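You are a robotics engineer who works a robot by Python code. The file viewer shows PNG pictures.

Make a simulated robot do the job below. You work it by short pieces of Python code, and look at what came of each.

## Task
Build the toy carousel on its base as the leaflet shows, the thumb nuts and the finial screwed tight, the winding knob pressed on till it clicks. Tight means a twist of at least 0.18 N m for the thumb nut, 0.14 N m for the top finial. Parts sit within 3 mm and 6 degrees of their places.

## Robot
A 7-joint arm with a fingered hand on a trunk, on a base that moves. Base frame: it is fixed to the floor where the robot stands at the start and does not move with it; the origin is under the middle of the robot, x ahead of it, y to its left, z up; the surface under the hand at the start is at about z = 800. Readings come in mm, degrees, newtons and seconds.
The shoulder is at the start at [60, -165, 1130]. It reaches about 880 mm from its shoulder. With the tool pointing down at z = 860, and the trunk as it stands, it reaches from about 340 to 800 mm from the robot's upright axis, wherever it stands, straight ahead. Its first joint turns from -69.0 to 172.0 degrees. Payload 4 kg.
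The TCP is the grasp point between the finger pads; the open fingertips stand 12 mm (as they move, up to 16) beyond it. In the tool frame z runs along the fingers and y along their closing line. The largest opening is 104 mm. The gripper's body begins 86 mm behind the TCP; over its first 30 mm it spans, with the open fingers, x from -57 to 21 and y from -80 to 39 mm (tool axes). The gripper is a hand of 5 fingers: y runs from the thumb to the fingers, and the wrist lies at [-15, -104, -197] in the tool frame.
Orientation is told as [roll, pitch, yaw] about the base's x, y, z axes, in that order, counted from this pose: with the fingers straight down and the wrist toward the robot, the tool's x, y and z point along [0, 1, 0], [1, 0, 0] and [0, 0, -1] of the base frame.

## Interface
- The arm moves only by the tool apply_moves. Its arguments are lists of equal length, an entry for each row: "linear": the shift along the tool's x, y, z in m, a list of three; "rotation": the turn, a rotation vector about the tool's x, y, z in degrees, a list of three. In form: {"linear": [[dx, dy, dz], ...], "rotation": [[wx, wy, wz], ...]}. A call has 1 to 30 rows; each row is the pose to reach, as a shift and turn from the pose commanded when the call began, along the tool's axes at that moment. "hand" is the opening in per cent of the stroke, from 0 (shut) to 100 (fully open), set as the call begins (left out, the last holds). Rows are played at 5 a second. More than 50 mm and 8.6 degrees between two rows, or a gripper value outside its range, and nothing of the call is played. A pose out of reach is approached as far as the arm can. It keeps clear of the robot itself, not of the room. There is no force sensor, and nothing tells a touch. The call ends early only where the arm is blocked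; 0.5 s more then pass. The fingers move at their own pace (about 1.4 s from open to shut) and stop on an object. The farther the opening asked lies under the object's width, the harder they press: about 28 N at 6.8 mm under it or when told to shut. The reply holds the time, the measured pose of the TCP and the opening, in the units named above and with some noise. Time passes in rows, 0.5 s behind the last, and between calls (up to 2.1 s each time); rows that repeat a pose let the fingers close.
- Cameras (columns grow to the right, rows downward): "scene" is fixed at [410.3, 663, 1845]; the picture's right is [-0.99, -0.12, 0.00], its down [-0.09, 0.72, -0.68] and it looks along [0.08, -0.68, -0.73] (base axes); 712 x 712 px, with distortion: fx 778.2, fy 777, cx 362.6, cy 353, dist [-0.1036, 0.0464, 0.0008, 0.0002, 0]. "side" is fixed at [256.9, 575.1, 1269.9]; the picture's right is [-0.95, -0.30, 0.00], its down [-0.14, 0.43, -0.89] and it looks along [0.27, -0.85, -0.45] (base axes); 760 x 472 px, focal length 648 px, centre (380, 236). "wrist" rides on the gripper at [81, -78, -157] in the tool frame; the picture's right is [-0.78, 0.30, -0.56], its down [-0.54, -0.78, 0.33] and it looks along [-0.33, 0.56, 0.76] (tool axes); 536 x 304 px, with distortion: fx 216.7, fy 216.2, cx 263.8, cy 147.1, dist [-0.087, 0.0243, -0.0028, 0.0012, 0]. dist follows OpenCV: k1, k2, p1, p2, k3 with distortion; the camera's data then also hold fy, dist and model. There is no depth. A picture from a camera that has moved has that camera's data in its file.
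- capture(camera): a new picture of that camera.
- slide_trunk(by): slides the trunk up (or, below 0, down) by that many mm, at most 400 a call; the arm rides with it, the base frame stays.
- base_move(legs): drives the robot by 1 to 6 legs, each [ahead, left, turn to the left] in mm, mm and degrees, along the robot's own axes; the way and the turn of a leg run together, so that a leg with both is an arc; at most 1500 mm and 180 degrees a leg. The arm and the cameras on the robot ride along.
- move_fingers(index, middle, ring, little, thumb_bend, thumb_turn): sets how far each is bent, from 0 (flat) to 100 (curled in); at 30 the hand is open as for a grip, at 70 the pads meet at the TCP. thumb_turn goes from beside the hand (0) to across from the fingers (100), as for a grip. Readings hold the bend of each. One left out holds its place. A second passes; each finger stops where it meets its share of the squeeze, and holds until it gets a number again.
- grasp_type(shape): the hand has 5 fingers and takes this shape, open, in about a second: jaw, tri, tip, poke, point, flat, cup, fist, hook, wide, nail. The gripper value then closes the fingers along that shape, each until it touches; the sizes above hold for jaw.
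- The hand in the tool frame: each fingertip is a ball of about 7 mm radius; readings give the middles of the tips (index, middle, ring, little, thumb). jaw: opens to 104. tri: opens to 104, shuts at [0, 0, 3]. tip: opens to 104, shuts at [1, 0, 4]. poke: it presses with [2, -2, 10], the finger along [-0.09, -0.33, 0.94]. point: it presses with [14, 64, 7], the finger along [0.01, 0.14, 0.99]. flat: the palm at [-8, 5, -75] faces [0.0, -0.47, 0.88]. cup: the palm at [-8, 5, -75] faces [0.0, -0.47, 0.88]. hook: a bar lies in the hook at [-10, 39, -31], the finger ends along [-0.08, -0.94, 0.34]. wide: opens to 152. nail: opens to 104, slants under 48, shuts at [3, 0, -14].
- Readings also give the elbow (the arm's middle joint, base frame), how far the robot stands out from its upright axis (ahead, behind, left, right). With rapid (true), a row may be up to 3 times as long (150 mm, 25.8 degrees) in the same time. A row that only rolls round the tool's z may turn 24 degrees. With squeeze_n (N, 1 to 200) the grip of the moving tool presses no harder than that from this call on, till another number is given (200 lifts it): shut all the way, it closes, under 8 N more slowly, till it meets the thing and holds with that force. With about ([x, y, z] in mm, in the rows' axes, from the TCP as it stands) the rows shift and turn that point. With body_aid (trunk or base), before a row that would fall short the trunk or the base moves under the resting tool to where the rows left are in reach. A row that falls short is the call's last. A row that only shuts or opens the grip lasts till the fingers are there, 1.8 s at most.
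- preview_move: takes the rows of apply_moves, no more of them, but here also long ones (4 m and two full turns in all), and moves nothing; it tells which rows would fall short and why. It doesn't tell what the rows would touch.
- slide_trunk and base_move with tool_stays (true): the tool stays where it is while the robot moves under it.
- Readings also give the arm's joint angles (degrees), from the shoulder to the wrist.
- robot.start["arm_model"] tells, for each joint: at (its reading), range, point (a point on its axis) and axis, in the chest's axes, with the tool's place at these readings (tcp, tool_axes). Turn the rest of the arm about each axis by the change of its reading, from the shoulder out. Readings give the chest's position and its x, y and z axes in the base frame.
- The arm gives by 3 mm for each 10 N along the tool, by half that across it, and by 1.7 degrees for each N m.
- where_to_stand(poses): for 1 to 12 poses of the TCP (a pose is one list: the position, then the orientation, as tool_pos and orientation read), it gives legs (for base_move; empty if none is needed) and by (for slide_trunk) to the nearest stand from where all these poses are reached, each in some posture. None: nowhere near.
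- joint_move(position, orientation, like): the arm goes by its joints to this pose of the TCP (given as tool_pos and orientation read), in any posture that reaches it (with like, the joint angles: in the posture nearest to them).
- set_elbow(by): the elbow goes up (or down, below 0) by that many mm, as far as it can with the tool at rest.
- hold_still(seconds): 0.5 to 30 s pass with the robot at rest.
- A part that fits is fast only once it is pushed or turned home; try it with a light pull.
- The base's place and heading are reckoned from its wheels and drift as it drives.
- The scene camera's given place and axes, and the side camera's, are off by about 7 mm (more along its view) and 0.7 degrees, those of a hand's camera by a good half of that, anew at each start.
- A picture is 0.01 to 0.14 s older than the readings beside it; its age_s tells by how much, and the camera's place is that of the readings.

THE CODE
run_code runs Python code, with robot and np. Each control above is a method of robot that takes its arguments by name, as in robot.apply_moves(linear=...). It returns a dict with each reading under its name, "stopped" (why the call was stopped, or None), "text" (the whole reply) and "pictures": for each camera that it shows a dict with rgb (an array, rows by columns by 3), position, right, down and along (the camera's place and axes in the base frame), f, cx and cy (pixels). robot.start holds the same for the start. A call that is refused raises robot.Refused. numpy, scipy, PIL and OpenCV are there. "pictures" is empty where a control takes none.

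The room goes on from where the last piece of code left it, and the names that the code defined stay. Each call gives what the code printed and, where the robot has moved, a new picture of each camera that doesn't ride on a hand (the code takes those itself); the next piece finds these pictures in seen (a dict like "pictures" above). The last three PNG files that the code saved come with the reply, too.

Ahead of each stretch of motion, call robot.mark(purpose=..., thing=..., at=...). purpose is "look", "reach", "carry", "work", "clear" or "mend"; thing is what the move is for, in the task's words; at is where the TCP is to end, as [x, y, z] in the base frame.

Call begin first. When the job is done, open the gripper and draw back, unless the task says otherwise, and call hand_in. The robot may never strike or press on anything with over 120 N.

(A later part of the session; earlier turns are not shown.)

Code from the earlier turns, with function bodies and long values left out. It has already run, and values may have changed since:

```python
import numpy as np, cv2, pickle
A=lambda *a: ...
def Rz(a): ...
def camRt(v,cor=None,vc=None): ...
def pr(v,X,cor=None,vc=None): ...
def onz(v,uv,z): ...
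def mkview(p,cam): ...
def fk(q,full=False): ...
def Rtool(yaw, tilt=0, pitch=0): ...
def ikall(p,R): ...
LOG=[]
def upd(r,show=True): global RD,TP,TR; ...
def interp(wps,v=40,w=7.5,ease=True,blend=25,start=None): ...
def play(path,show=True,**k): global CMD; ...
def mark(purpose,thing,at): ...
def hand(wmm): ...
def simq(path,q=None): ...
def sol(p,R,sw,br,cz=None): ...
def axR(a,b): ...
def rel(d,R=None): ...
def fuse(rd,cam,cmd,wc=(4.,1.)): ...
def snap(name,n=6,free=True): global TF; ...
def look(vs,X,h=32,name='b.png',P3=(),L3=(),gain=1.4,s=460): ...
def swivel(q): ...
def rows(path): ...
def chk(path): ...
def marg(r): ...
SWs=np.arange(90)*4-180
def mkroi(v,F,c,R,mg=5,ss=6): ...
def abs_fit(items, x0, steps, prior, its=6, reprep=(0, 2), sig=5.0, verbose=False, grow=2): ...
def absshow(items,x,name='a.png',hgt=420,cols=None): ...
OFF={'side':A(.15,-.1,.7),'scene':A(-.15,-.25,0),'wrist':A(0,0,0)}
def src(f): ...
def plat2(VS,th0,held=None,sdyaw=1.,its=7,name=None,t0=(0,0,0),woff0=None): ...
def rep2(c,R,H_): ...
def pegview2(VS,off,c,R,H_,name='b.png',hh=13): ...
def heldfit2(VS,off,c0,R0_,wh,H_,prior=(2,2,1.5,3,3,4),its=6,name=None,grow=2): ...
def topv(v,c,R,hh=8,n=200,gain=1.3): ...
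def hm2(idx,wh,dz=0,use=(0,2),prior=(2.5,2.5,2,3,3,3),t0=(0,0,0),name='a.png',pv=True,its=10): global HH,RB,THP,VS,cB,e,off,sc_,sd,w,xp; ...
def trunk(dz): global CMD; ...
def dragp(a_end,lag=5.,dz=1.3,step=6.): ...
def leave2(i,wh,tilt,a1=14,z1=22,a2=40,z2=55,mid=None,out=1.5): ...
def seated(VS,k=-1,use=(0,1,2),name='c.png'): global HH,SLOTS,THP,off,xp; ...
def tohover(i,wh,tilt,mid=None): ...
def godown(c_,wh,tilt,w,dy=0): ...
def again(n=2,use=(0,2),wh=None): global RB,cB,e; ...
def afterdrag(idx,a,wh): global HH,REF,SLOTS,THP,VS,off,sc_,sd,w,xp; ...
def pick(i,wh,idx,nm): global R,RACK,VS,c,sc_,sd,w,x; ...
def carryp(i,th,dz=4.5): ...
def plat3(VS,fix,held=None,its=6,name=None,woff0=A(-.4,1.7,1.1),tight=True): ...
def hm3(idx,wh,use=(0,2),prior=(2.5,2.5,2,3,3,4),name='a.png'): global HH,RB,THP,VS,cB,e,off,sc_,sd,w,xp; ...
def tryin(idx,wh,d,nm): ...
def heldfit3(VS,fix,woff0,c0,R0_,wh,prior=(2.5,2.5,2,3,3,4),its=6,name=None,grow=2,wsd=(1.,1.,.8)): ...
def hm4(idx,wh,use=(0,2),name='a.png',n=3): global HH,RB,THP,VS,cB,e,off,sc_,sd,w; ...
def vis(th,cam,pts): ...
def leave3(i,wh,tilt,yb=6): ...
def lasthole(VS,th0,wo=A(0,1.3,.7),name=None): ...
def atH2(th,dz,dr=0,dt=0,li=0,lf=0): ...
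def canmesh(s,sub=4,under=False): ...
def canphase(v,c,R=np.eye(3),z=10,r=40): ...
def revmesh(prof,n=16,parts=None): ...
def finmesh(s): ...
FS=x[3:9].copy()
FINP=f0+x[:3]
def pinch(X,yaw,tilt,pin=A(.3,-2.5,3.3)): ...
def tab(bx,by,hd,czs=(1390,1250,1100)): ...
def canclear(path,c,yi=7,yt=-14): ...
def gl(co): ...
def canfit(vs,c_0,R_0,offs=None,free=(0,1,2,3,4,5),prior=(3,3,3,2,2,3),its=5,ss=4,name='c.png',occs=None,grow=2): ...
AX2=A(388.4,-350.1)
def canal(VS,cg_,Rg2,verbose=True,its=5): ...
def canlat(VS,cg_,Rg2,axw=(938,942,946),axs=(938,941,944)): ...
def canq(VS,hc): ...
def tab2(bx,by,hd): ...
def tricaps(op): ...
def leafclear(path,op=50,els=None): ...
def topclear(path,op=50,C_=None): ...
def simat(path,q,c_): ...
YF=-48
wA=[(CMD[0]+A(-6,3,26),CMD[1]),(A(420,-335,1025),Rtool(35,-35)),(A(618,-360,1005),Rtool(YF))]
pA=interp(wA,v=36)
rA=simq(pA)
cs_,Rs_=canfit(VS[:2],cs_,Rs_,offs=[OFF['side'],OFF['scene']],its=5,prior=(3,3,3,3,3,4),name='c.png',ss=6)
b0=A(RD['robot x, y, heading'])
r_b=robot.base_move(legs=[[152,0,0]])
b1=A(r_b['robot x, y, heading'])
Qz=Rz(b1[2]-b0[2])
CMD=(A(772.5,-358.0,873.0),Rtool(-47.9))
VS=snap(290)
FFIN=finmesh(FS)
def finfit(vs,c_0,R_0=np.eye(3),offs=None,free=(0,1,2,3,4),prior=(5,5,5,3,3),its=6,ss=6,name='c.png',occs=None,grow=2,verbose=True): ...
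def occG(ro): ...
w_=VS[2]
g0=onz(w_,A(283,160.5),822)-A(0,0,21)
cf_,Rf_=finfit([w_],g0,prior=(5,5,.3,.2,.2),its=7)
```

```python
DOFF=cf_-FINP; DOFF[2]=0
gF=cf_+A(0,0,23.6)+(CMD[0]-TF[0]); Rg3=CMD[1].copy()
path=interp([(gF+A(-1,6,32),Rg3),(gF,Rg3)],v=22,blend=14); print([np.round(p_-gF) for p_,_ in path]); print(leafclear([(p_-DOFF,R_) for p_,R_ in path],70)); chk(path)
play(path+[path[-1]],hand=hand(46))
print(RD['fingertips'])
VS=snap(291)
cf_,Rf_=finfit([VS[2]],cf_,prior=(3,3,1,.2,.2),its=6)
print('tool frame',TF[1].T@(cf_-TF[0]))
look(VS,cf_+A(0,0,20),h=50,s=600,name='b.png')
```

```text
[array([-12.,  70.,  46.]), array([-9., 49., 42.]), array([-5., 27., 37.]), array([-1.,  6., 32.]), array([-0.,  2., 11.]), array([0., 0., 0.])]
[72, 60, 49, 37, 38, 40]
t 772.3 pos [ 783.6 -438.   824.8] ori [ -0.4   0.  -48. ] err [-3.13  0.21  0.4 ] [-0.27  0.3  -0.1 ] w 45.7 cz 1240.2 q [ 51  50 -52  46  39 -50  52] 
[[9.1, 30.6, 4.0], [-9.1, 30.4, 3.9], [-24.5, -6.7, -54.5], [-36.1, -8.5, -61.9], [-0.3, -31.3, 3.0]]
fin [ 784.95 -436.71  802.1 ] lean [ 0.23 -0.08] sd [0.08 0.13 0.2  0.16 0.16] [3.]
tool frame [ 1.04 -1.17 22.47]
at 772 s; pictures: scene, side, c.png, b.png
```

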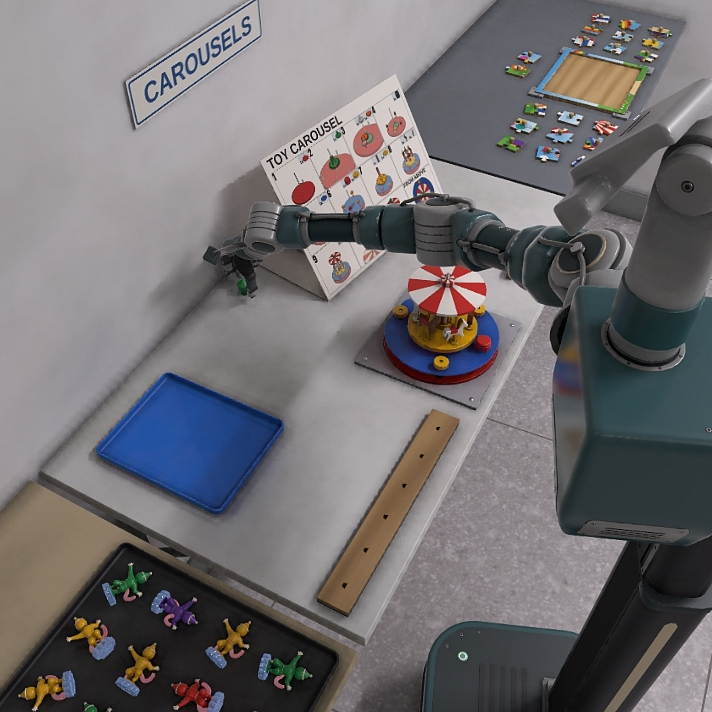

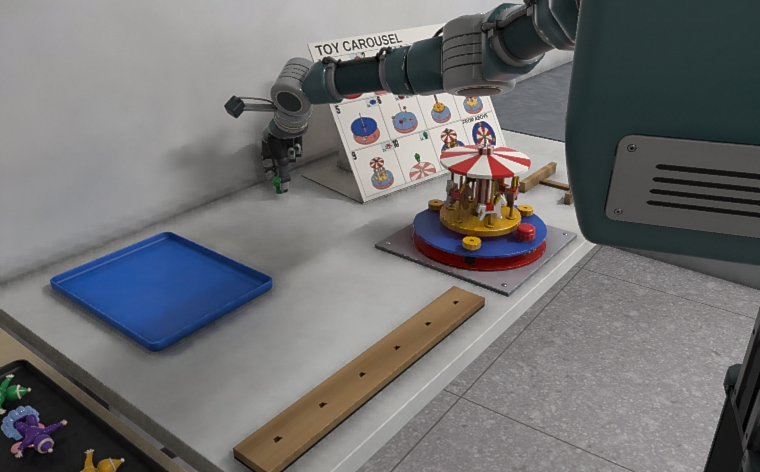

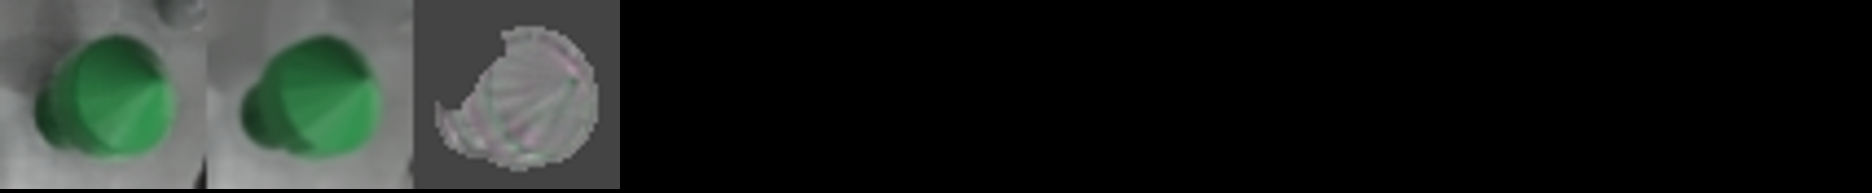

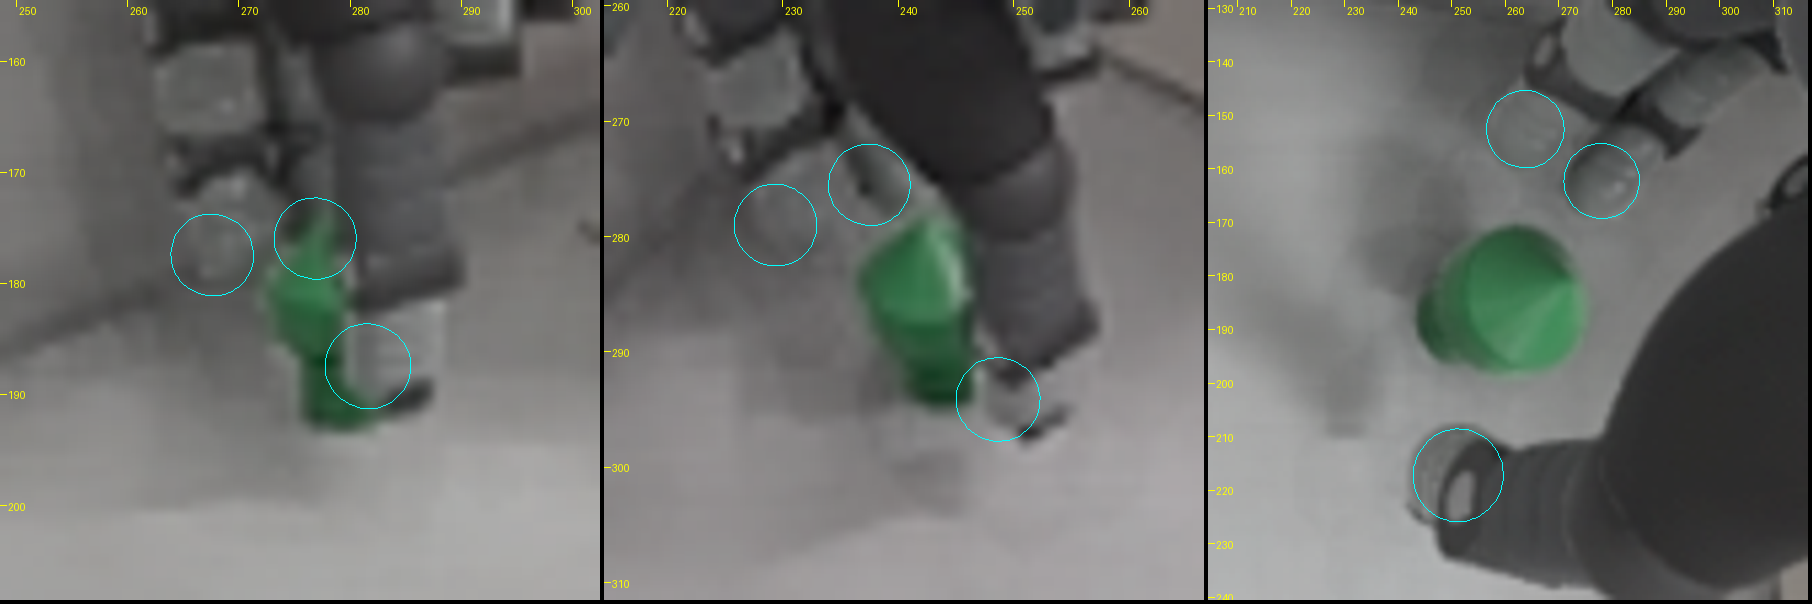

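```python
dsh=CMD[1]@A(.7,-.8,0)
play([rel(dsh)]*3,hand=hand(34))
play([CMD],hand=0,squeeze_n=6)
print(RD['fingertips'])
VS=snap(292)
cf_,Rf_=finfit([VS[2]],TF[0]+TF[1]@A(0,0,23.3),prior=(3,3,1,4,4),its=7)
print('tool frame',TF[1].T@(cf_-TF[0]),TF[1].T@(cf_+20*Rf_[:,2]-TF[0]))
look(VS,cf_+A(0,0,20),h=40,s=600,name='b.png')
```

```text
t 773.4 pos [ 783.2 -437.8  824.7] ori [ -0.4   0.  -48. ] err [-3.51 -0.65  0.3 ] [-0.27  0.3  -0.1 ] w 33.7 cz 1240.2 q [ 51  50 -52  46  39 -51  52] 
t 774.5 pos [ 783.2 -438.1  825. ] ori [ -0.4   0.  -48. ] err [-3.51 -0.95  0.6 ] [-0.27  0.3  -0.1 ] w 19.3 cz 1240.2 q [ 51  50 -52  46  39 -51  52] 
[[9.2, 13.7, 3.9], [-8.5, 16.4, 4.2], [-24.5, -6.7, -54.5], [-36.3, -8.4, -62.7], [-0.4, -21.5, 3.5]]
fin [ 783.27 -435.82  802.17] lean [-0.68  0.89] sd [0.21 0.31 0.29 0.44 0.61] [3.]
tool frame [-0.4  -2.51 22.76] [-0.47 -2.89  2.76]
at 774 s; pictures: scene, side, c.png, b.png
```

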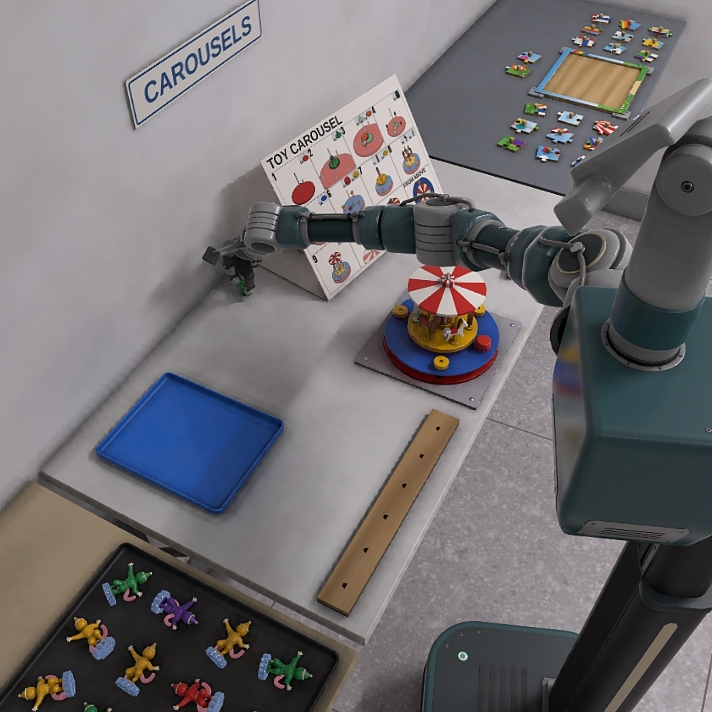

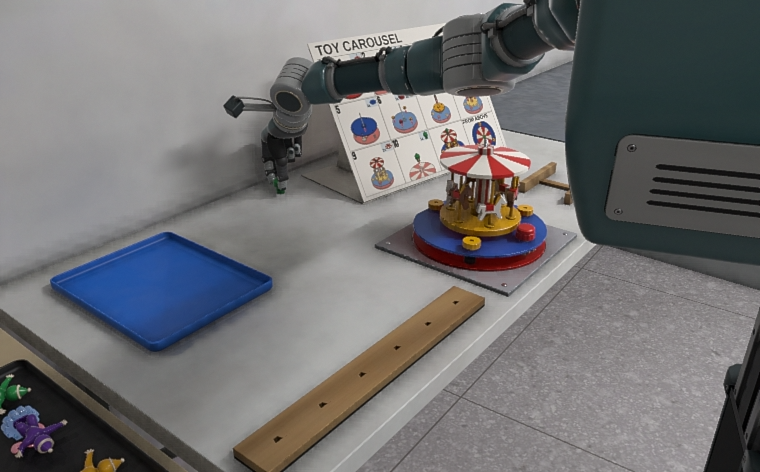

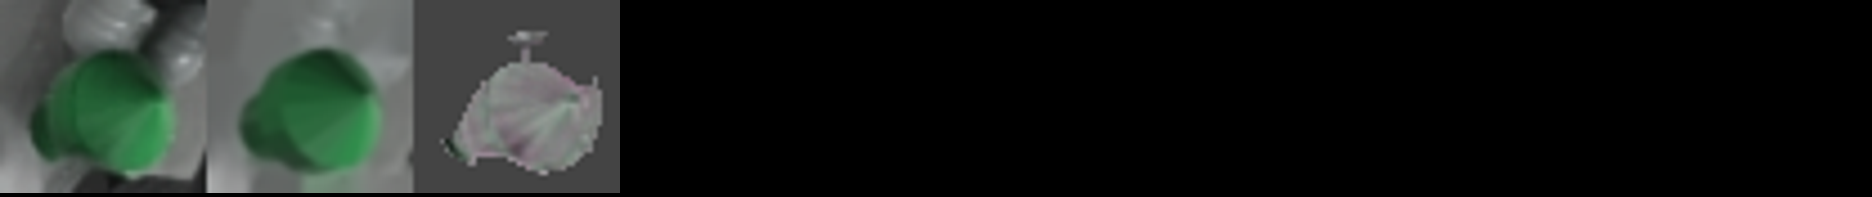

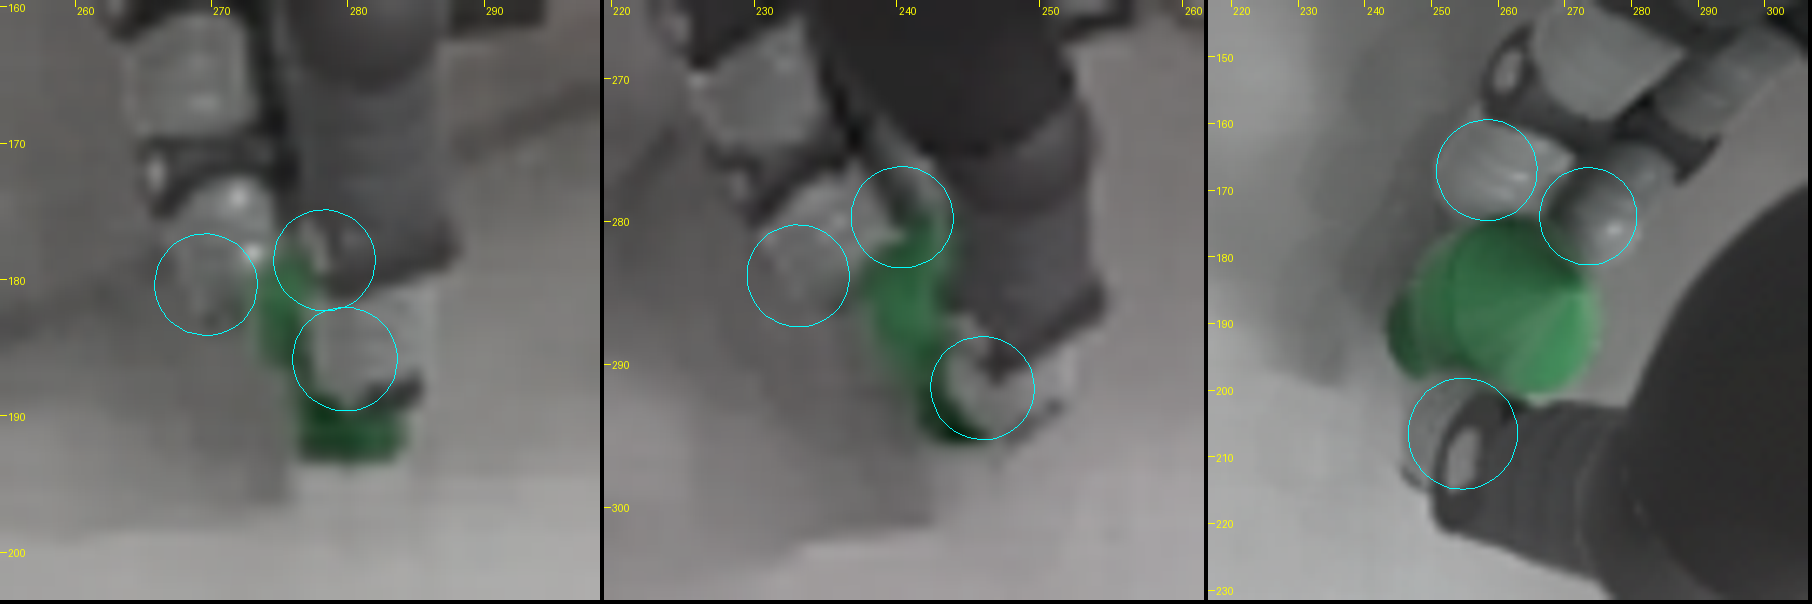

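```python
AXR=A(*AX2,0)+DOFF+A(-.4,-.6,0)
mark('carry','top finial',A(AXR[0],AXR[1],992))
play([CMD],hand=0,squeeze_n=11); print(RD['fingertips'])
path=[rel((0,0,3)),rel((0,1,10)),rel((-3,10,22)),rel((-10,30,32)),rel((-20,55,38)),rel((-26,70,40))]; chk(path)
print(leafclear([(p_-DOFF,R_) for p_,R_ in path],24),leafclear([(path[-1][0]-DOFF+A(0,0,z_),CMD[1]) for z_ in (40,80,120,160)],24))
play(path); print(RD['fingertips'])
VS=snap(293)
cf_,Rf_=finfit([VS[2]],TF[0]+TF[1]@A(-.4,-2.5,23.),prior=(3,3,1,4,4),its=7)
print('tool frame',TF[1].T@(cf_-TF[0]),TF[1].T@(cf_+20*Rf_[:,2]-TF[0]))
look(VS,cf_+A(0,0,20)-DOFF*.5,h=40,s=600,name='b.png')
```

```text
t 775.2 pos [ 783.2 -437.8  824.8] ori [ -0.4   0.  -48. ] err [-3.51 -0.65  0.4 ] [-0.27  0.3  -0.1 ] w 17.3 cz 1240.2 q [ 51  50 -52  46  39 -51  52] 
[[9.2, 13.7, 3.9], [-8.4, 15.3, 4.1], [-24.7, -7.3, -60.0], [-35.3, -7.9, -66.7], [0.4, -18.6, 3.0]]
[40, 39, 41, 49, 58, 66] [65, 69, 77, 87]
t 776.8 pos [ 758.3 -367.8  864.4] ori [ -0.4  -0.1 -48. ] err [-2.41 -0.65  0.  ] [-0.34  0.23 -0.1 ] w 17.2 cz 1239.8 q [ 47  58 -54  73  36 -64  68] 
[[9.2, 13.7, 3.9], [-9.4, 14.8, 4.3], [-25.2, -4.1, -65.6], [-37.2, -5.4, -69.6], [-0.1, -17.7, 3.3]]
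fin [ 757.4  -365.66  842.07] lean [0.76 0.01] sd [0.09 0.16 0.22 0.24 0.26] [3.]
tool frame [-0.3  -2.32 22.36] [-0.2  -2.13  2.36]
at 777 s; pictures: scene, side, c.png, b.png
```

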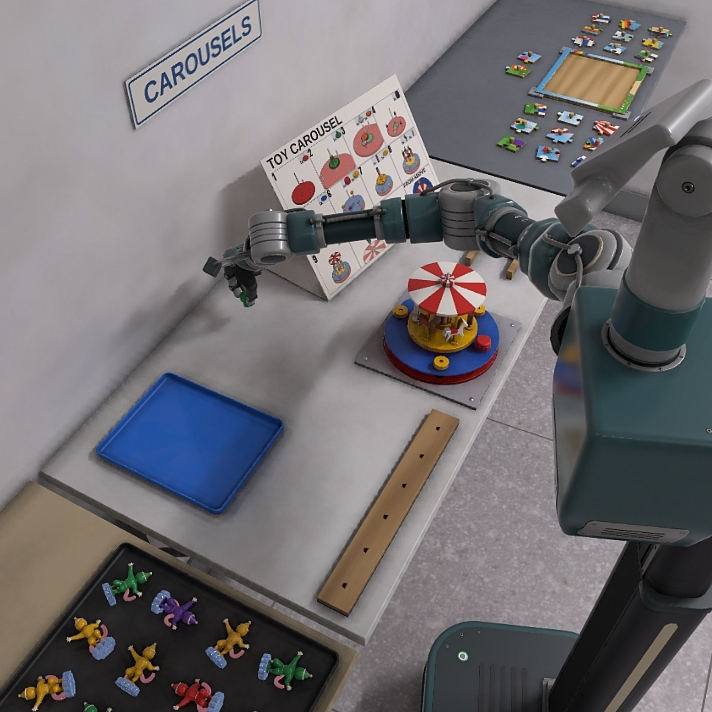

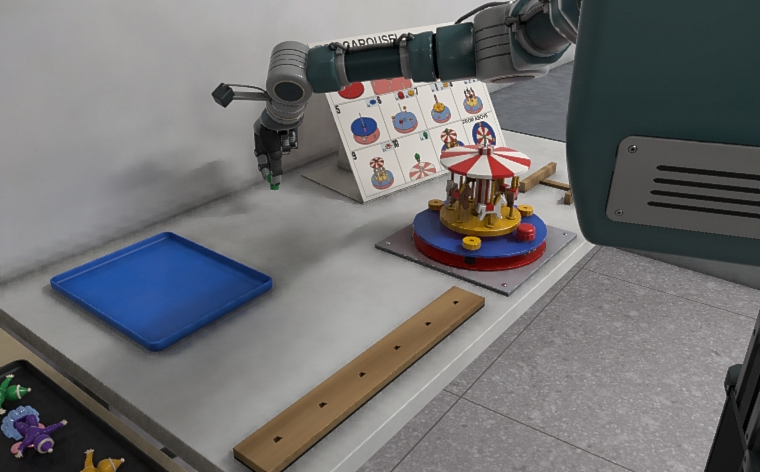

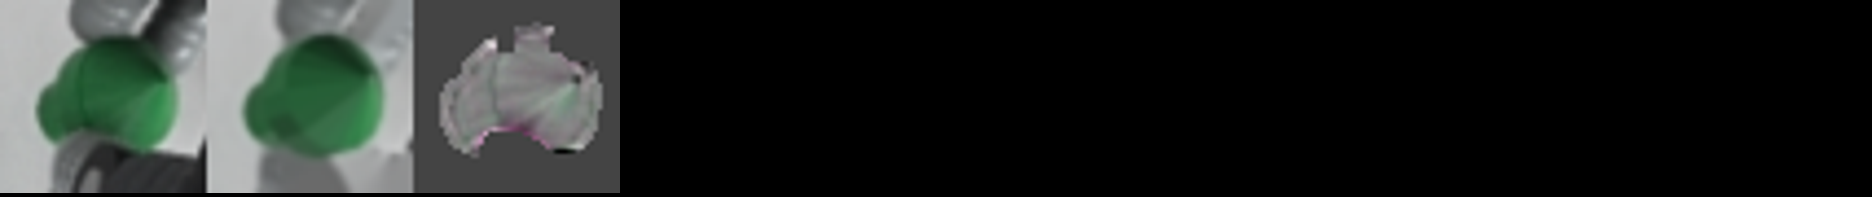

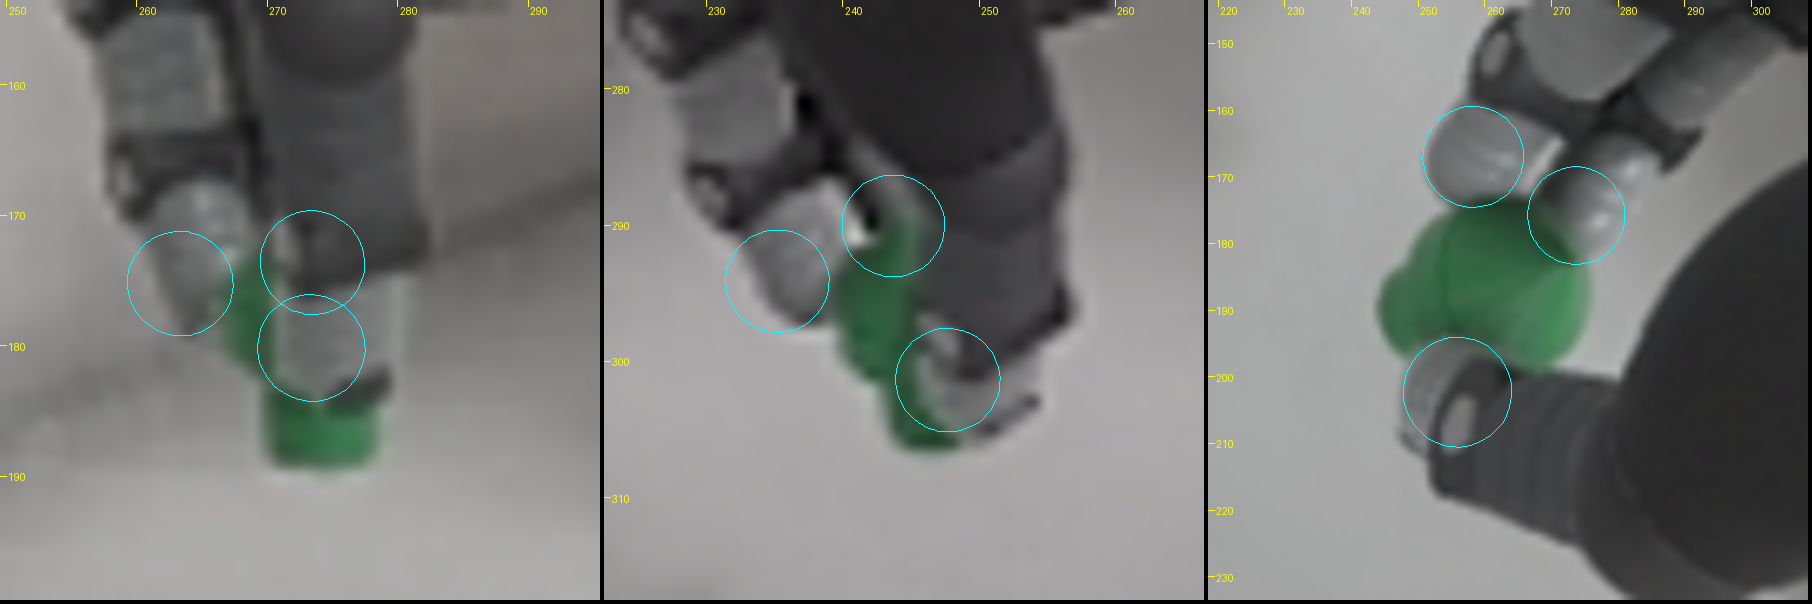

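```python
trunk(160)
hf0=A(-.3,-2.0,22.8)
for Y0 in (50,70,85):
    R1=Rtool(Y0); pT=A(AXR[0],AXR[1],973.5+13)-R1@hf0+A(1.3,-.4,0)
    pC=interp([(pT+A(30,4,12),Rtool(Y0-8)),(pT,R1)],v=34); rC=simq(pC); 
    st=[(pT-A(0,0,22),Rtool(y_)) for y_ in np.arange(Y0,-130,-10)]; rS=simq(st,rC[-1][0])
    print(Y0,len(pC),marg(rC),swivel(rC[-1][0]),np.round(rC[-1][2]),min(leafclear([(p_-DOFF,R_) for p_,R_ in pC],24,[x_[2] for x_ in rC])))
    print('  ',[(int(y_),int(marg([x_])[0].min())) for y_,x_ in zip(np.arange(Y0,-130,-10),rS)],np.round(rS[-3][2]))
    print(robot.preview_move(**rows(pC+[(pT-A(0,0,22),Rtool(y_)) for y_ in np.arange(Y0,-110,-23)]))['text'][:200])
```

```text
t 779.2 pos [ 758.5 -368.1 1023.6] ori [ -0.4   0.  -48. ] err [-2.21 -0.95 -0.8 ] [-0.27  0.3  -0.1 ] w 17.4 cz 1397.6 q [ 47  58 -54  73  36 -64  67] 
50 15 (array([89, 38, 40, 41, 13, 53, 65]), np.float64(0.03), array([  59,  109, -107,  101,  151,  -38, -107])) -132 [ 129. -376. 1441.] 88
   [(50, 10), (40, 7), (30, 3), (20, 0), (10, 0), (0, 0), (-10, 0), (-20, 0), (-30, 0), (-40, 0), (-50, 0), (-60, 0), (-70, 0), (-80, 0), (-90, 0), (-100, 0), (-110, 0), (-120, 0)] [ 464. -255. 1498.]
every row is in reach
fingertips at the last pose, as now bent (base frame): [[401.0, -359.0, 984.0], [383.0, -361.0, 984.0], [366.0, -343.0, 1054.0], [355.0, -342.0, 1058.0], [392.0, -328.0, 985.0]]
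70 17 (array([94, 43, 57, 47, 12, 54, 51]), np.float64(0.03), array([  41,  104,  -90,   96,  152,  -49, -121])) -135 [ 170. -383. 1446.] 87
   [(70, 11), (60, 5), (50, 6), (40, 1), (30, 2), (20, 2), (10, 2), (0, 2), (-10, 1), (-20, 1), (-30, 0), (-40, 0), (-50, 0), (-60, 0), (-70, 0), (-80, 0), (-90, 0), (-100, 0), (-110, 0), (-120, 0)] [ 462. -257. 1498.]
every row is in reach
fingertips at the last pose, as now bent (base frame): [[400.0, -359.0, 984.0], [382.0, -361.0, 984.0], [366.0, -341.0, 1054.0], [355.0, -340.0, 1058.0], [393.0, -328.0, 985.0]]
85 19 (array([94, 45, 67, 50, 14, 54, 44]), np.float64(0.04), array([  31,  102,  -80,   93,  147,  -58, -128])) -134 [ 191. -385. 1441.] 87
   [(85, 17), (75, 10), (65, 3), (55, 4), (45, 5), (35, 1), (25, 2), (15, 2), (5, 2), (-5, 1), (-15, 0), (-25, 0), (-35, 0), (-45, 0), (-55, 0), (-65, 0), (-75, 0), (-85, 0), (-95, 0), (-105, 0), (-115, 0), (-125, 0)] [ 435. -277. 1516.]
every row is in reach
fingertips at the last pose, as now bent (base frame): [[398.0, -360.0, 984.0], [379.0, -359.0, 984.0], [366.0, -337.0, 1054.0], [355.0, -335.0, 1058.0], [395.0, -328.0, 985.0]]
at 779 s; pictures: scene, side
```

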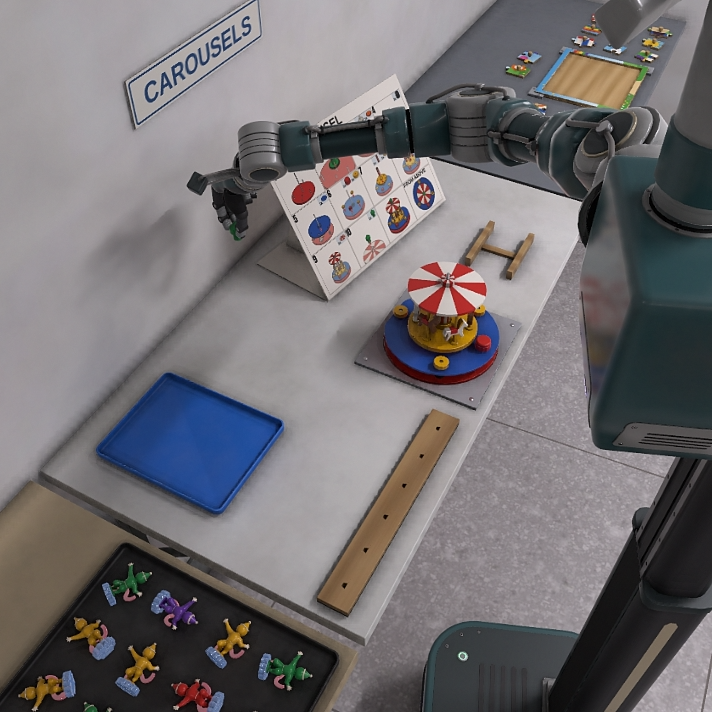

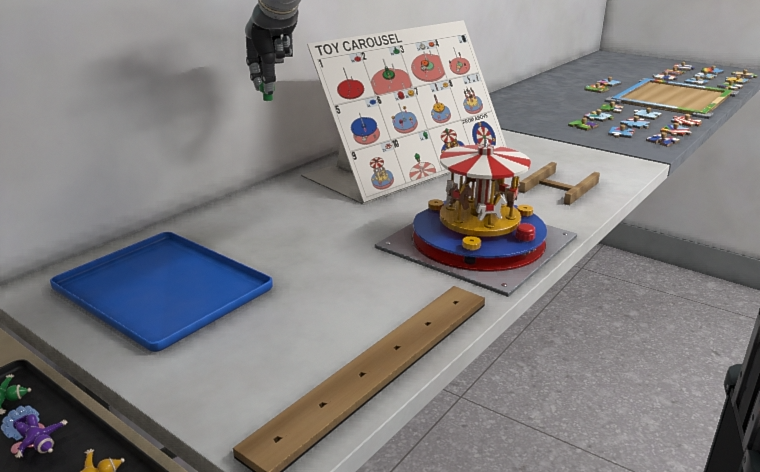

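```python
cC=A(RD['chest position']); print(cC,swivel(A(RD['joint angles'])))
for y_ in range(90,-121,-30):
    q_,m_,el_=ikall(A(AXR[0],AXR[1],988)-cC,Rtool(y_))
    print('yaw',y_)
    for k_ in range(5,42,4):
        print('    ',SWs[k_],np.round(np.nan_to_num(q_[3,k_])).astype(int),round(float(np.nan_to_num(m_[3,k_]))),np.round(el_[k_]+cC))
```

```text
[ 155.4  114.1 1397.6] -79
yaw 90
     -160 [ 144   71  147   90  174  -52 -152] -10 [ 286. -373. 1471.]
     -144 [ 172   79  131   90  155  -55 -139] -2 [ 233. -385. 1445.]
     -128 [-119   82   74   90  138  -62 -127] -53 [ 185. -388. 1407.]
     -112 [ -71   75   38   90  123  -71 -119] -5 [ 148. -381. 1360.]
     -96 [ -52   66   32   90  111  -81 -114] 14 [ 124. -364. 1307.]
     -80 [ -39   57   33   90  100  -92 -110] 23 [ 115. -340. 1252.]
     -64 [ -29   48   36   90   89 -104 -110] 11 [ 121. -310. 1200.]
     -48 [ -20   40   41   90   77 -115 -111] 0 [ 142. -276. 1154.]
     -32 [ -10   32   48   90   64 -126 -115] -11 [ 177. -240. 1119.]
     -16 [   0   25   55   90   47 -136 -124] -21 [ 222. -207. 1097.]
yaw 60
     -160 [ 165   73  124   96 -169  -40 -146] -5 [ 245. -377. 1479.]
     -144 [ 207   77   95   96  166  -41 -127] -37 [ 187. -384. 1452.]
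     -128 [-107   74   62   96  144  -46 -111] -41 [ 137. -380. 1412.]
     -112 [-79  67  46  96 126 -54 -99] -13 [  98. -367. 1363.]
     -96 [-62  59  41  96 113 -65 -92] 4 [  74. -346. 1307.]
     -80 [-49  50  42  96 101 -77 -89] 17 [  67. -318. 1250.]
     -64 [-37  42  45  96  90 -89 -88] 26 [  76. -285. 1195.]
     -48 [ -27   34   49   96   80 -101  -89] 14 [ 102. -251. 1147.]
     -32 [ -16   27   55   96   68 -113  -92] 2 [ 142. -217. 1110.]
     -16 [  -5   21   62   96   55 -123  -99] -8 [ 194. -186. 1087.]
yaw 30
     -160 [ 184   72  104  105 -139  -26 -153] -14 [ 211. -377. 1488.]
     -144 [ 223   72   77  105 -177  -21 -122] -53 [ 148. -377. 1460.]
     -128 [-105   67   57  105  143  -25  -89] -39 [  94. -367. 1418.]
     -112 [-83  59  48 105 119 -35 -72] -17 [  53. -347. 1366.]
     -96 [-68  50  45 105 104 -47 -65] -2 [  28. -320. 1307.]
     -80 [-55  42  46 105  93 -60 -62] 11 [  22. -286. 1246.]
     -64 [-43  34  50 105  84 -73 -63] 23 [  34. -250. 1189.]
     -48 [-32  26  54 105  75 -86 -65] 29 [  64. -212. 1139.]
     -32 [-21  19  60 105  66 -98 -69] 17 [ 110. -178. 1100.]
     -16 [  -9   14   67  105   55 -109  -76] 6 [ 168. -148. 1075.]
yaw 0
     -160 [191  70  96 115 -73 -21 164] -21 [ 197. -375. 1492.]
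     -144 [229  69  70 115 -60  -8 143] -59 [ 128. -372. 1463.]
     -128 [-103   62   53  115   56   -7   18] -37 [  70. -357. 1420.]
     -112 [-84  54  46 115  73 -20  -7] -18 [  25. -331. 1366.]
     -96 [-70  44  45 115  73 -33 -16] -4 [  -2. -297. 1306.]
     -80 [-58  35  46 115  70 -47 -23] 8 [  -9. -256. 1243.]
     -64 [-47  26  49 115  66 -59 -30] 19 [   5. -213. 1184.]
     -48 [-36  18  54 115  61 -72 -36] 29 [  37. -171. 1133.]
     -32 [-24  11  61 115  55 -84 -44] 29 [  87. -132. 1093.]
     -16 [-12   5  68 115  47 -94 -53] 21 [ 149. -100. 1067.]
yaw -30
     -160 [182  71 105 124 -25 -38 145] -12 [ 215. -377. 1488.]
     -144 [225  71  72 124 -12 -33 121] -55 [ 142. -376. 1459.]
     -128 [-103   64   50  124    3  -32   94] -37 [  79. -361. 1417.]
     -112 [-84  55  42 124  18 -35  68] -18 [  29. -333. 1363.]
     -96 [-70  44  40 124  29 -41  47] -4 [  -3. -294. 1303.]
     -80 [-59  34  41 124  34 -48  29] 7 [ -15. -248. 1241.]
     -64 [-48  23  44 124  37 -57  14] 18 [  -6. -197. 1183.]
     -48 [-38  14  49 124  36 -66   1] 20 [  24. -146. 1131.]
     -32 [-27   6  55 124  34 -74 -12] 20 [  72.  -98. 1092.]
     -16 [-15  -1  63 124  30 -82 -24] 20 [ 134.  -58. 1067.]
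yaw -60
     -160 [152  70 135 128   4 -55 157] 12 [ 273. -373. 1483.]
     -144 [197  77  99 128   7 -57 139] -27 [ 199. -384. 1454.]
     -128 [-108   73   54  128   10  -59  122] -42 [ 131. -379. 1412.]
     -112 [-81  63  36 128  12 -62 105] -15 [  74. -357. 1360.]
     -96 [-66  52  32 128  13 -65  89] 0 [  34. -321. 1301.]
     -80 [-56  40  32 128  13 -69  73] 10 [  12. -274. 1241.]
     -64 [-47  28  35 128  12 -72  58] 16 [  10. -218. 1183.]
     -48 [-38  17  39 128  10 -75  43] 16 [  29. -159. 1133.]
     -32 [-28   6  45 128   8 -77  28] 16 [  68. -101. 1094.]
     -16 [-18  -3  52 128   5 -79  13] 16 [ 122.  -48. 1069.]
yaw -90
     -160 [131  62 159 127  33 -60 174] -12 [ 341. -352. 1485.]
     -144 [146  75 152 127  33 -68 161] -5 [ 272. -379. 1456.]
     -128 [212  84  96 127  30 -76 148] -42 [ 205. -388. 1414.]
     -112 [-74  76  30 127  26 -83 135] -8 [ 147. -380. 1361.]
     -96 [-57  63  21 127  21 -89 121] 9 [ 100. -355. 1302.]
     -80 [-47  50  22 127  14 -93 107] 17 [  70. -315. 1241.]
     -64 [-40  37  24 127   7 -96  93] 17 [  57. -262. 1183.]
     -48 [-33  25  29 127  -1 -97  78] 17 [  64. -201. 1132.]
     -32 [-25  13  34 127  -9 -95  63] 17 [  90. -137. 1093.]
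     -16 [-16   2  41 127 -17 -92  49] 17 [ 132.  -75. 1068.]
yaw -120
     -160 [ 125   55  167  120   65  -56 -177] -20 [ 379. -330. 1491.]
     -144 [130  69 171 120  61 -68 175] -24 [ 318. -366. 1462.]
     -128 [137  82 173 120  56 -80 168] -26 [ 258. -385. 1419.]
     -112 [-49  85   8 120  49 -92 159] 13 [ 204. -387. 1365.]
     -96 [ -40   71    8  120   40 -102  149] 13 [ 160. -372. 1305.]
     -80 [ -35   58   12  120   29 -110  137] 5 [ 129. -340. 1242.]
     -64 [ -29   45   16  120   17 -115  123] 0 [ 114. -294. 1183.]
     -48 [ -24   32   21  120    2 -118  107] -3 [ 116. -237. 1131.]
     -32 [ -18   20   27  120  -13 -116   91] -1 [ 135. -175. 1091.]
     -16 [ -10    9   34  120  -26 -112   76] 3 [ 169. -111. 1066.]
at 779 s; pictures: none, as the robot has not moved
```

```python
qa=A(RD['joint angles'])
for Y0,zt_,sw_ in ((65,1020,-64),(65,1035,-68),(40,1030,-64),(75,1030,-72)):
    R1=Rtool(Y0); pT=A(AXR[0],AXR[1],zt_)-R1@(hf0*A(1,1,0))+A(1.3,-.4,0)
    qb,m_=sol(pT,R1,sw_,3); Ps=[];Es=[]
    for u_ in np.linspace(0,1,13):
        p_,R_,ps_=fk(qa+(qb-qa)*u_,True)[:3]; Ps.append((p_+cC,R_)); Es.append(ps_[3]+cC)
    print(Y0,zt_,sw_,np.round(qb),round(m_))
    print('  ',[tuple(np.round(p_).astype(int).tolist()) for p_,_ in Ps])
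    print('   tilt',[round(np.degrees(np.arccos(-R_[2,2]))) for _,R_ in Ps],'leaf',min(leafclear([(p_-DOFF,R_) for p_,R_ in Ps],24,Es)),'top',topclear([(p_-DOFF,R_) for p_,R_ in Ps],24)[-5:])
    ys=np.arange(Y0,-111,-10); rS=simq([(pT*A(1,1,0)+A(0,0,988),Rtool(y_)) for y_ in ys],qb)
    print('  ',[(int(y_),int(marg([x_])[0].min())) for y_,x_ in zip(ys,rS)],np.round(rS[-1][2]),swivel(rS[-1][0]))
```

```text
65 1020 -64 [-38.  45.  48.  98.  93. -93. -88.] 22
   [(758, -369, 1029), (729, -342, 1004), (699, -320, 984), (668, -302, 970), (636, -290, 961), (605, -283, 957), (573, -282, 956), (542, -285, 958), (512, -293, 963), (481, -304, 972), (452, -318, 984), (423, -333, 1001), (395, -349, 1023)]
   tilt [1, 8, 15, 20, 24, 26, 27, 25, 23, 18, 13, 7, 0] leaf 88 top [43.0, 27.7, 32.3, 23.0, 41.9]
   [(65, 25), (55, 28), (45, 27), (35, 26), (25, 26), (15, 25), (5, 26), (-5, 27), (-15, 24), (-25, 21), (-35, 19), (-45, 17), (-55, 16), (-65, 15), (-75, 16), (-85, 17), (-95, 17), (-105, 16)] [ 210.  -23. 1058.] 3
65 1035 -68 [-42.  47.  49.  99.  97. -91. -86.] 24
   [(758, -369, 1029), (727, -343, 1002), (696, -321, 982), (663, -304, 968), (630, -293, 960), (597, -286, 956), (565, -285, 956), (534, -289, 960), (504, -297, 968), (475, -308, 979), (446, -321, 994), (420, -335, 1013), (395, -349, 1038)]
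   tilt [1, 8, 15, 20, 24, 26, 27, 26, 23, 19, 13, 7, 0] leaf 88 top [38.7, 32.8, 36.1, 33.0, 56.2]
   [(65, 26), (55, 25), (45, 23), (35, 22), (25, 22), (15, 21), (5, 21), (-5, 22), (-15, 24), (-25, 21), (-35, 19), (-45, 17), (-55, 16), (-65, 15), (-75, 16), (-85, 17), (-95, 18), (-105, 18)] [ 192.  -42. 1057.] -2
40 1030 -64 [-44.  39.  54. 106.  90. -80. -67.] 22
   [(758, -369, 1029), (736, -332, 1003), (711, -301, 984), (684, -278, 970), (655, -261, 962), (626, -253, 958), (596, -252, 957), (565, -258, 960), (533, -269, 966), (499, -286, 976), (465, -305, 989), (430, -327, 1008), (395, -349, 1033)]
   tilt [1, 7, 13, 17, 21, 23, 23, 22, 20, 17, 12, 6, 0] leaf 88 top [70.1, 42.5, 39.0, 30.6, 51.6]
   [(40, 24), (30, 23), (20, 22), (10, 22), (0, 23), (-10, 24), (-20, 23), (-30, 20), (-40, 18), (-50, 17), (-60, 16), (-70, 16), (-80, 16), (-90, 17), (-100, 19), (-110, 17)] [ 208.  -37. 1057.] 1
75 1030 -72 [-43.  52.  45.  97.  99. -93. -95.] 22
   [(758, -369, 1029), (724, -348, 1001), (688, -330, 980), (653, -316, 965), (617, -306, 956), (583, -301, 952), (551, -300, 952), (519, -303, 956), (490, -309, 963), (463, -318, 975), (438, -328, 990), (415, -338, 1009), (394, -349, 1033)]
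   tilt [1, 8, 16, 22, 26, 28, 29, 27, 24, 20, 14, 7, 0] leaf 88 top [25.1, 26.9, 27.0, 29.2, 51.3]
   [(75, 26), (65, 24), (55, 23), (45, 22), (35, 21), (25, 20), (15, 19), (5, 19), (-5, 20), (-15, 22), (-25, 21), (-35, 19), (-45, 17), (-55, 16), (-65, 15), (-75, 16), (-85, 17), (-95, 18), (-105, 17)] [ 183.  -51. 1058.] -5
at 779 s; pictures: none, as the robot has not moved
```

```python
def qsw(sw_,br): return sol(CMD[0],CMD[1],sw_,br)[0]
print(np.round(qa),[np.round(qsw(-80,b_)) for b_ in range(4)])
for sw_ in (-80,-60,-44):
    q0_=[qsw(sw_,b_) for b_ in range(4)]; q0_=q0_[int(np.argmin([np.abs(x_-qa).sum() for x_ in q0_]))]
    for Y0,ym in ((-48,-48),(0,-40),(30,-30),(60,-30),(60,30)):
        R1=Rtool(Y0); pT=A(AXR[0],AXR[1],1010)
        pC=interp([(A(480,-340,1022),Rtool(ym)),(pT,R1)],v=34); rC=simq(pC,q0_)
        print(sw_,np.round(q0_),Y0,ym,len(pC),marg(rC),swivel(rC[-1][0]))
```

```text
[ 47.  58. -54.  73.  36. -64.  67.] [array([ 228.,  122.,  125.,   72., -143.,   63., -113.]), array([228., 122., 125.,  72.,  37., -63.,  67.]), array([  48.,   58.,  -55.,   72., -143.,   63., -113.]), array([ 48.,  58., -55.,  72.,  37., -63.,  67.])]
-80 [ 48.  58. -55.  72.  37. -63.  67.] -48 -48 12 (array([ 84,  38,  64,  14, 127,  51,  37]), np.float64(0.02), array([ 18, 109, -83, 130,  -1, -47, 135])) -148
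-80 [ 48.  58. -55.  72.  37. -63.  67.] 0 -40 15 (array([ 86,  32,  39,  20, 117,  52,  43]), np.float64(0.05), array([  50,  115, -108,  118,  -47,   -5,  129])) -141
-80 [ 48.  58. -55.  72.  37. -63.  67.] 30 -30 18 (array([ 88,  32,  32,  22, 126,  52,  60]), np.float64(0.04), array([  68,  115, -115,  107,  -36,   25,   92])) -128
-80 [ 48.  58. -55.  72.  37. -63.  67.] 60 -30 22 (array([ 88,  36,  40,  22, 126,  52,  64]), np.float64(0.04), array([  62,  108, -107,   98,  -34,   46,   70])) -129
-80 [ 48.  58. -55.  72.  37. -63.  67.] 60 30 16 (array([92, 40, 43, 40, 14, 54, 59]), np.float64(0.04), array([  56,  107, -104,   98,  149,  -45, -113])) -131
-60 [ 35.  50. -28.  72.  25. -70.  56.] -48 -48 12 (array([ 41,  34,  86,  14, 132,  44,  21]), np.float64(0.03), array([-11, 113, -61, 130,  -7, -48, 151])) -161
-60 [ 35.  50. -28.  72.  25. -70.  56.] 0 -40 15 (array([42, 34, 58, 20, 90, 45,  8]), np.float64(0.05), array([ 20, 113, -89, 118, -74, -17, 164])) -155
-60 [ 35.  50. -28.  72.  25. -70.  56.] 30 -30 18 (array([45, 26, 22, 22, 95, 45, 23]), np.float64(0.04), array([  89,  121, -125,  107,  -58,   34,  108])) -114
-60 [ 35.  50. -28.  72.  25. -70.  56.] 60 -30 22 (array([ 45,  32,  24,  22, 103,  45,  30]), np.float64(0.04), array([  89,  112, -123,   98,  -49,   53,   80])) -115
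-60 [ 35.  50. -28.  72.  25. -70.  56.] 60 30 16 (array([ 23,  24, 100,  40,  85,  47, 118]), np.float64(0.04), array([-43, 122, -47,  98,  43,  50,  12])) 176
-44 [ 31.  41. -12.  72.  16. -73.  46.] -48 -48 12 (array([ 10,  57, 107,  14, 142,  37, 112]), np.float64(0.02), array([-56,  34,  40, 130,  22, -63,  53])) -76
-44 [ 31.  41. -12.  72.  16. -73.  46.] 0 -40 15 (array([  2,  62,  98,  20,  91,  39, 117]), np.float64(0.04), array([-64,  39,  49, 118,  73, -44, -20])) -85
-44 [ 31.  41. -12.  72.  16. -73.  46.] 30 -30 18 (array([  0,  66,  97,  22,  64,  41, 111]), np.float64(0.04), array([-66,  47,  50, 107, 100, -53, -61])) -90
-44 [ 31.  41. -12.  72.  16. -73.  46.] 60 -30 22 (array([ 0, 66, 99, 22, 53, 41, 83]), np.float64(0.03), array([-62,  57,  47,  98, 111, -69, -89])) -92
-44 [ 31.  41. -12.  72.  16. -73.  46.] 60 30 16 (array([ 12,  66, 101,  40,  59,  40,  85]), np.float64(0.04), array([-54,  53,  46,  98, 105, -75, -87])) -83
at 779 s; pictures: none, as the robot has not moved
```

```python
def cyc(q_,Ya,Yb,n=3,z_=988,c_=None):
    c_=cC if c_ is None else c_
    for i_ in range(n):
        for a_,b_ in ((Ya,Yb),(Yb,Ya)):
            r_=simat([(A(AXR[0],AXR[1],z_),Rtool(y_)) for y_ in np.linspace(a_,b_,33)],q_,c_); Q_=A([x_[0] for x_ in r_]); q_=Q_[-1]
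            print('    ',(a_,b_),marg(r_),swivel(q_),'travel',np.round(np.abs(np.diff(Q_,axis=0)).sum(0)).astype(int),'maxrate',np.round(np.abs(np.diff(Q_,axis=0)).max()/5,1))
for nm_,q_,Ya,Yb in (('A',A(62,108,-107,98,-34,46,70.),60,-100),('A2',A(62,108,-107,98,-34,46,70.),100,-60),('B',A(-37,42,45,96,90,-89,-88.),60,-100),('C',A(56,107,-104,98,149,-45,-113.),60,220)):
    print(nm_); cyc(q_,Ya,Yb,2)
print([ (l_['t'] if isinstance(l_,dict) and 't' in l_ else None) for l_ in LOG[:3]],type(LOG[0]))
```

```text
A
     (60, -100) (array([ 85,  33,  15,  16, 128,  32,  23]), np.float64(0.01), array([  85,   96, -132,  125,   36,  -83,  149])) -119 travel [ 22  28  20  36  67 127  83] maxrate 1.0
     (-100, 60) (array([ 85,  32,  15,  16, 128,  32,  23]), np.float64(0.0), array([  62,  105, -111,   96,  -30,   44,   65])) -132 travel [ 23  29  21  36  66 127  83] maxrate 1.0
     (60, -100) (array([ 83,  32,  14,  16, 128,  32,  24]), np.float64(0.0), array([  87,   96, -133,  125,   36,  -83,  148])) -119 travel [ 25  29  22  36  66 127  83] maxrate 1.0
     (-100, 60) (array([ 83,  32,  14,  16, 128,  32,  24]), np.float64(0.0), array([  60,  104, -110,   96,  -29,   44,   65])) -133 travel [ 26  29  24  36  65 127  84] maxrate 1.0
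A2
     (100, -60) (array([ 92,  32,  16,  16, 117,  48,  53]), np.float64(0.02), array([  78,  108, -131,  128,   11,  -60,  119])) -125 travel [ 17  25  25  40  57 126  70] maxrate 1.0
     (-60, 100) (array([ 92,  32,  16,  16, 117,  48,  53]), np.float64(0.0), array([  61,   96, -105,   88,  -47,   67,   49])) -126 travel [ 18  25  26  40  57 126  70] maxrate 1.0
     (100, -60) (array([ 90,  32,  15,  16, 117,  48,  54]), np.float64(0.0), array([  80,  108, -132,  128,   11,  -60,  118])) -125 travel [ 20  25  27  40  57 127  70] maxrate 1.0
     (-60, 100) (array([ 90,  32,  15,  16, 118,  48,  54]), np.float64(0.0), array([  60,   96, -103,   88,  -46,   67,   48])) -127 travel [ 21  25  29  40  57 126  70] maxrate 1.0
B
     (60, -100) (array([26, 15, 94, 16, 74, 24, 84]), np.float64(0.02), array([ -4,  -8,  48, 125, -30, -91,  43])) 3 travel [ 39  49  12  36 120  46 131] maxrate 1.0
     (-100, 60) (array([24, 15, 95, 16, 72, 24, 84]), np.float64(0.0), array([-39,  43,  44,  96,  92, -87, -88])) -67 travel [ 41  51  12  36 122  45 131] maxrate 1.0
     (60, -100) (array([24, 17, 96, 16, 72, 23, 84]), np.float64(0.0), array([ -6,  -6,  46, 125, -29, -92,  46])) 0 travel [ 40  49  12  36 121  50 134] maxrate 1.1
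     (-100, 60) (array([22, 17, 96, 16, 70, 23, 84]), np.float64(0.0), array([-41,  45,  44,  96,  94, -84, -88])) -70 travel [ 42  50  12  36 123  50 134] maxrate 1.1
C
     (60, 220) (array([69, 43,  4, 28, 12, 24,  0]), np.float64(30.18), array([  96,   82, -143,  116,   64,  -89, -172])) -122 travel [50 22 55 36 88 52 55] maxrate 8.9
     (220, 60) (array([68, 34,  4, 28, 37, 26,  0]), np.float64(30.18), array([ 100,  113, -134,   96,  127,  -54, -100])) -112 travel [10 31  9 36 63 35 72] maxrate 0.8
     (60, 220) (array([67, 34,  4, 28, 37, 26,  1]), np.float64(30.77), array([  96,   82, -143,  116,   64,  -89, -171])) -122 travel [11 31  9 36 63 35 72] maxrate 0.8
     (220, 60) (array([68, 34,  4, 28, 37, 26,  1]), np.float64(30.77), array([ 100,  113, -134,   96,  127,  -54, -100])) -113 travel [10 31  9 36 63 35 72] maxrate 0.8
[0.0, 2.9, 10.0] <class 'dict'>
at 779 s; pictures: none, as the robot has not moved
```

```python
Y0=55; R1=Rtool(Y0); pT=A(AXR[0],AXR[1],973.5+12)-R1@hf0+A(1.3,-.4,0)
for ym in (-30,-20,-10,0):
    pC=interp([(A(470,-342,1024),Rtool(ym)),(pT+A(0,0,3),R1)],v=34); rC=simq(pC); print(ym,len(pC),marg(rC),swivel(rC[-1][0]))
pC=interp([(A(470,-342,1024),Rtool(-28)),(pT+A(0,0,3),R1)],v=34)+[(pT,R1)]*2
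print(topclear([(p_-DOFF,R_) for p_,R_ in pC],24)); chk(pC)
play(pC); print(RD['elbow'],RD['fingertips'])
VS=snap(294)
look(VS,A(*AX2,985),h=45,s=620,name='b.png')
```

```text
-30 21 (array([ 86,  35,  36,  21, 126,  52,  60]), np.float64(0.04), array([  67,  110, -111,  100,  -36,   44,   75])) -127
-20 20 (array([ 87,  36,  41,  23, 125,  52,  66]), np.float64(0.05), array([  59,  109, -106,  100,  -31,   42,   71])) -131
-10 19 (array([ 88,  37,  50,  26, 123,  52,  76]), np.float64(0.04), array([ 46, 108, -97, 100, -23,  40,  66])) -136
0 17 (array([ 88,  37,  61,  29, 121,  53,  92]), np.float64(0.04), array([ 28, 108, -85, 100, -12,  38,  57])) -143
[273.7, 241.7, 210.1, 179.2, 149.5, 122.0, 98.0, 80.7, 73.9, 62.8, 56.3, 50.4, 45.2, 40.8, 37.3, 34.6, 32.7, 31.5, 30.9, 30.9, 31.1, 28.4, 28.4]
t 784.1 pos [ 390.7 -346.  1010. ] ori [ 0.2  0.4 54.9] err [-3.96  0.98  1.7 ] [-0.21  0.39 -0.1 ] w 17.3 cz 1397.9 q [  62  109 -108  101  -34   42   74] 
[126.7, -373.0, 1438.4] [[8.7, 12.2, 4.3], [-9.3, 14.2, 3.9], [-25.2, -4.1, -65.6], [-37.2, -5.4, -69.6], [0.0, -18.5, 2.9]]
at 784 s; pictures: scene, side, b.png
```

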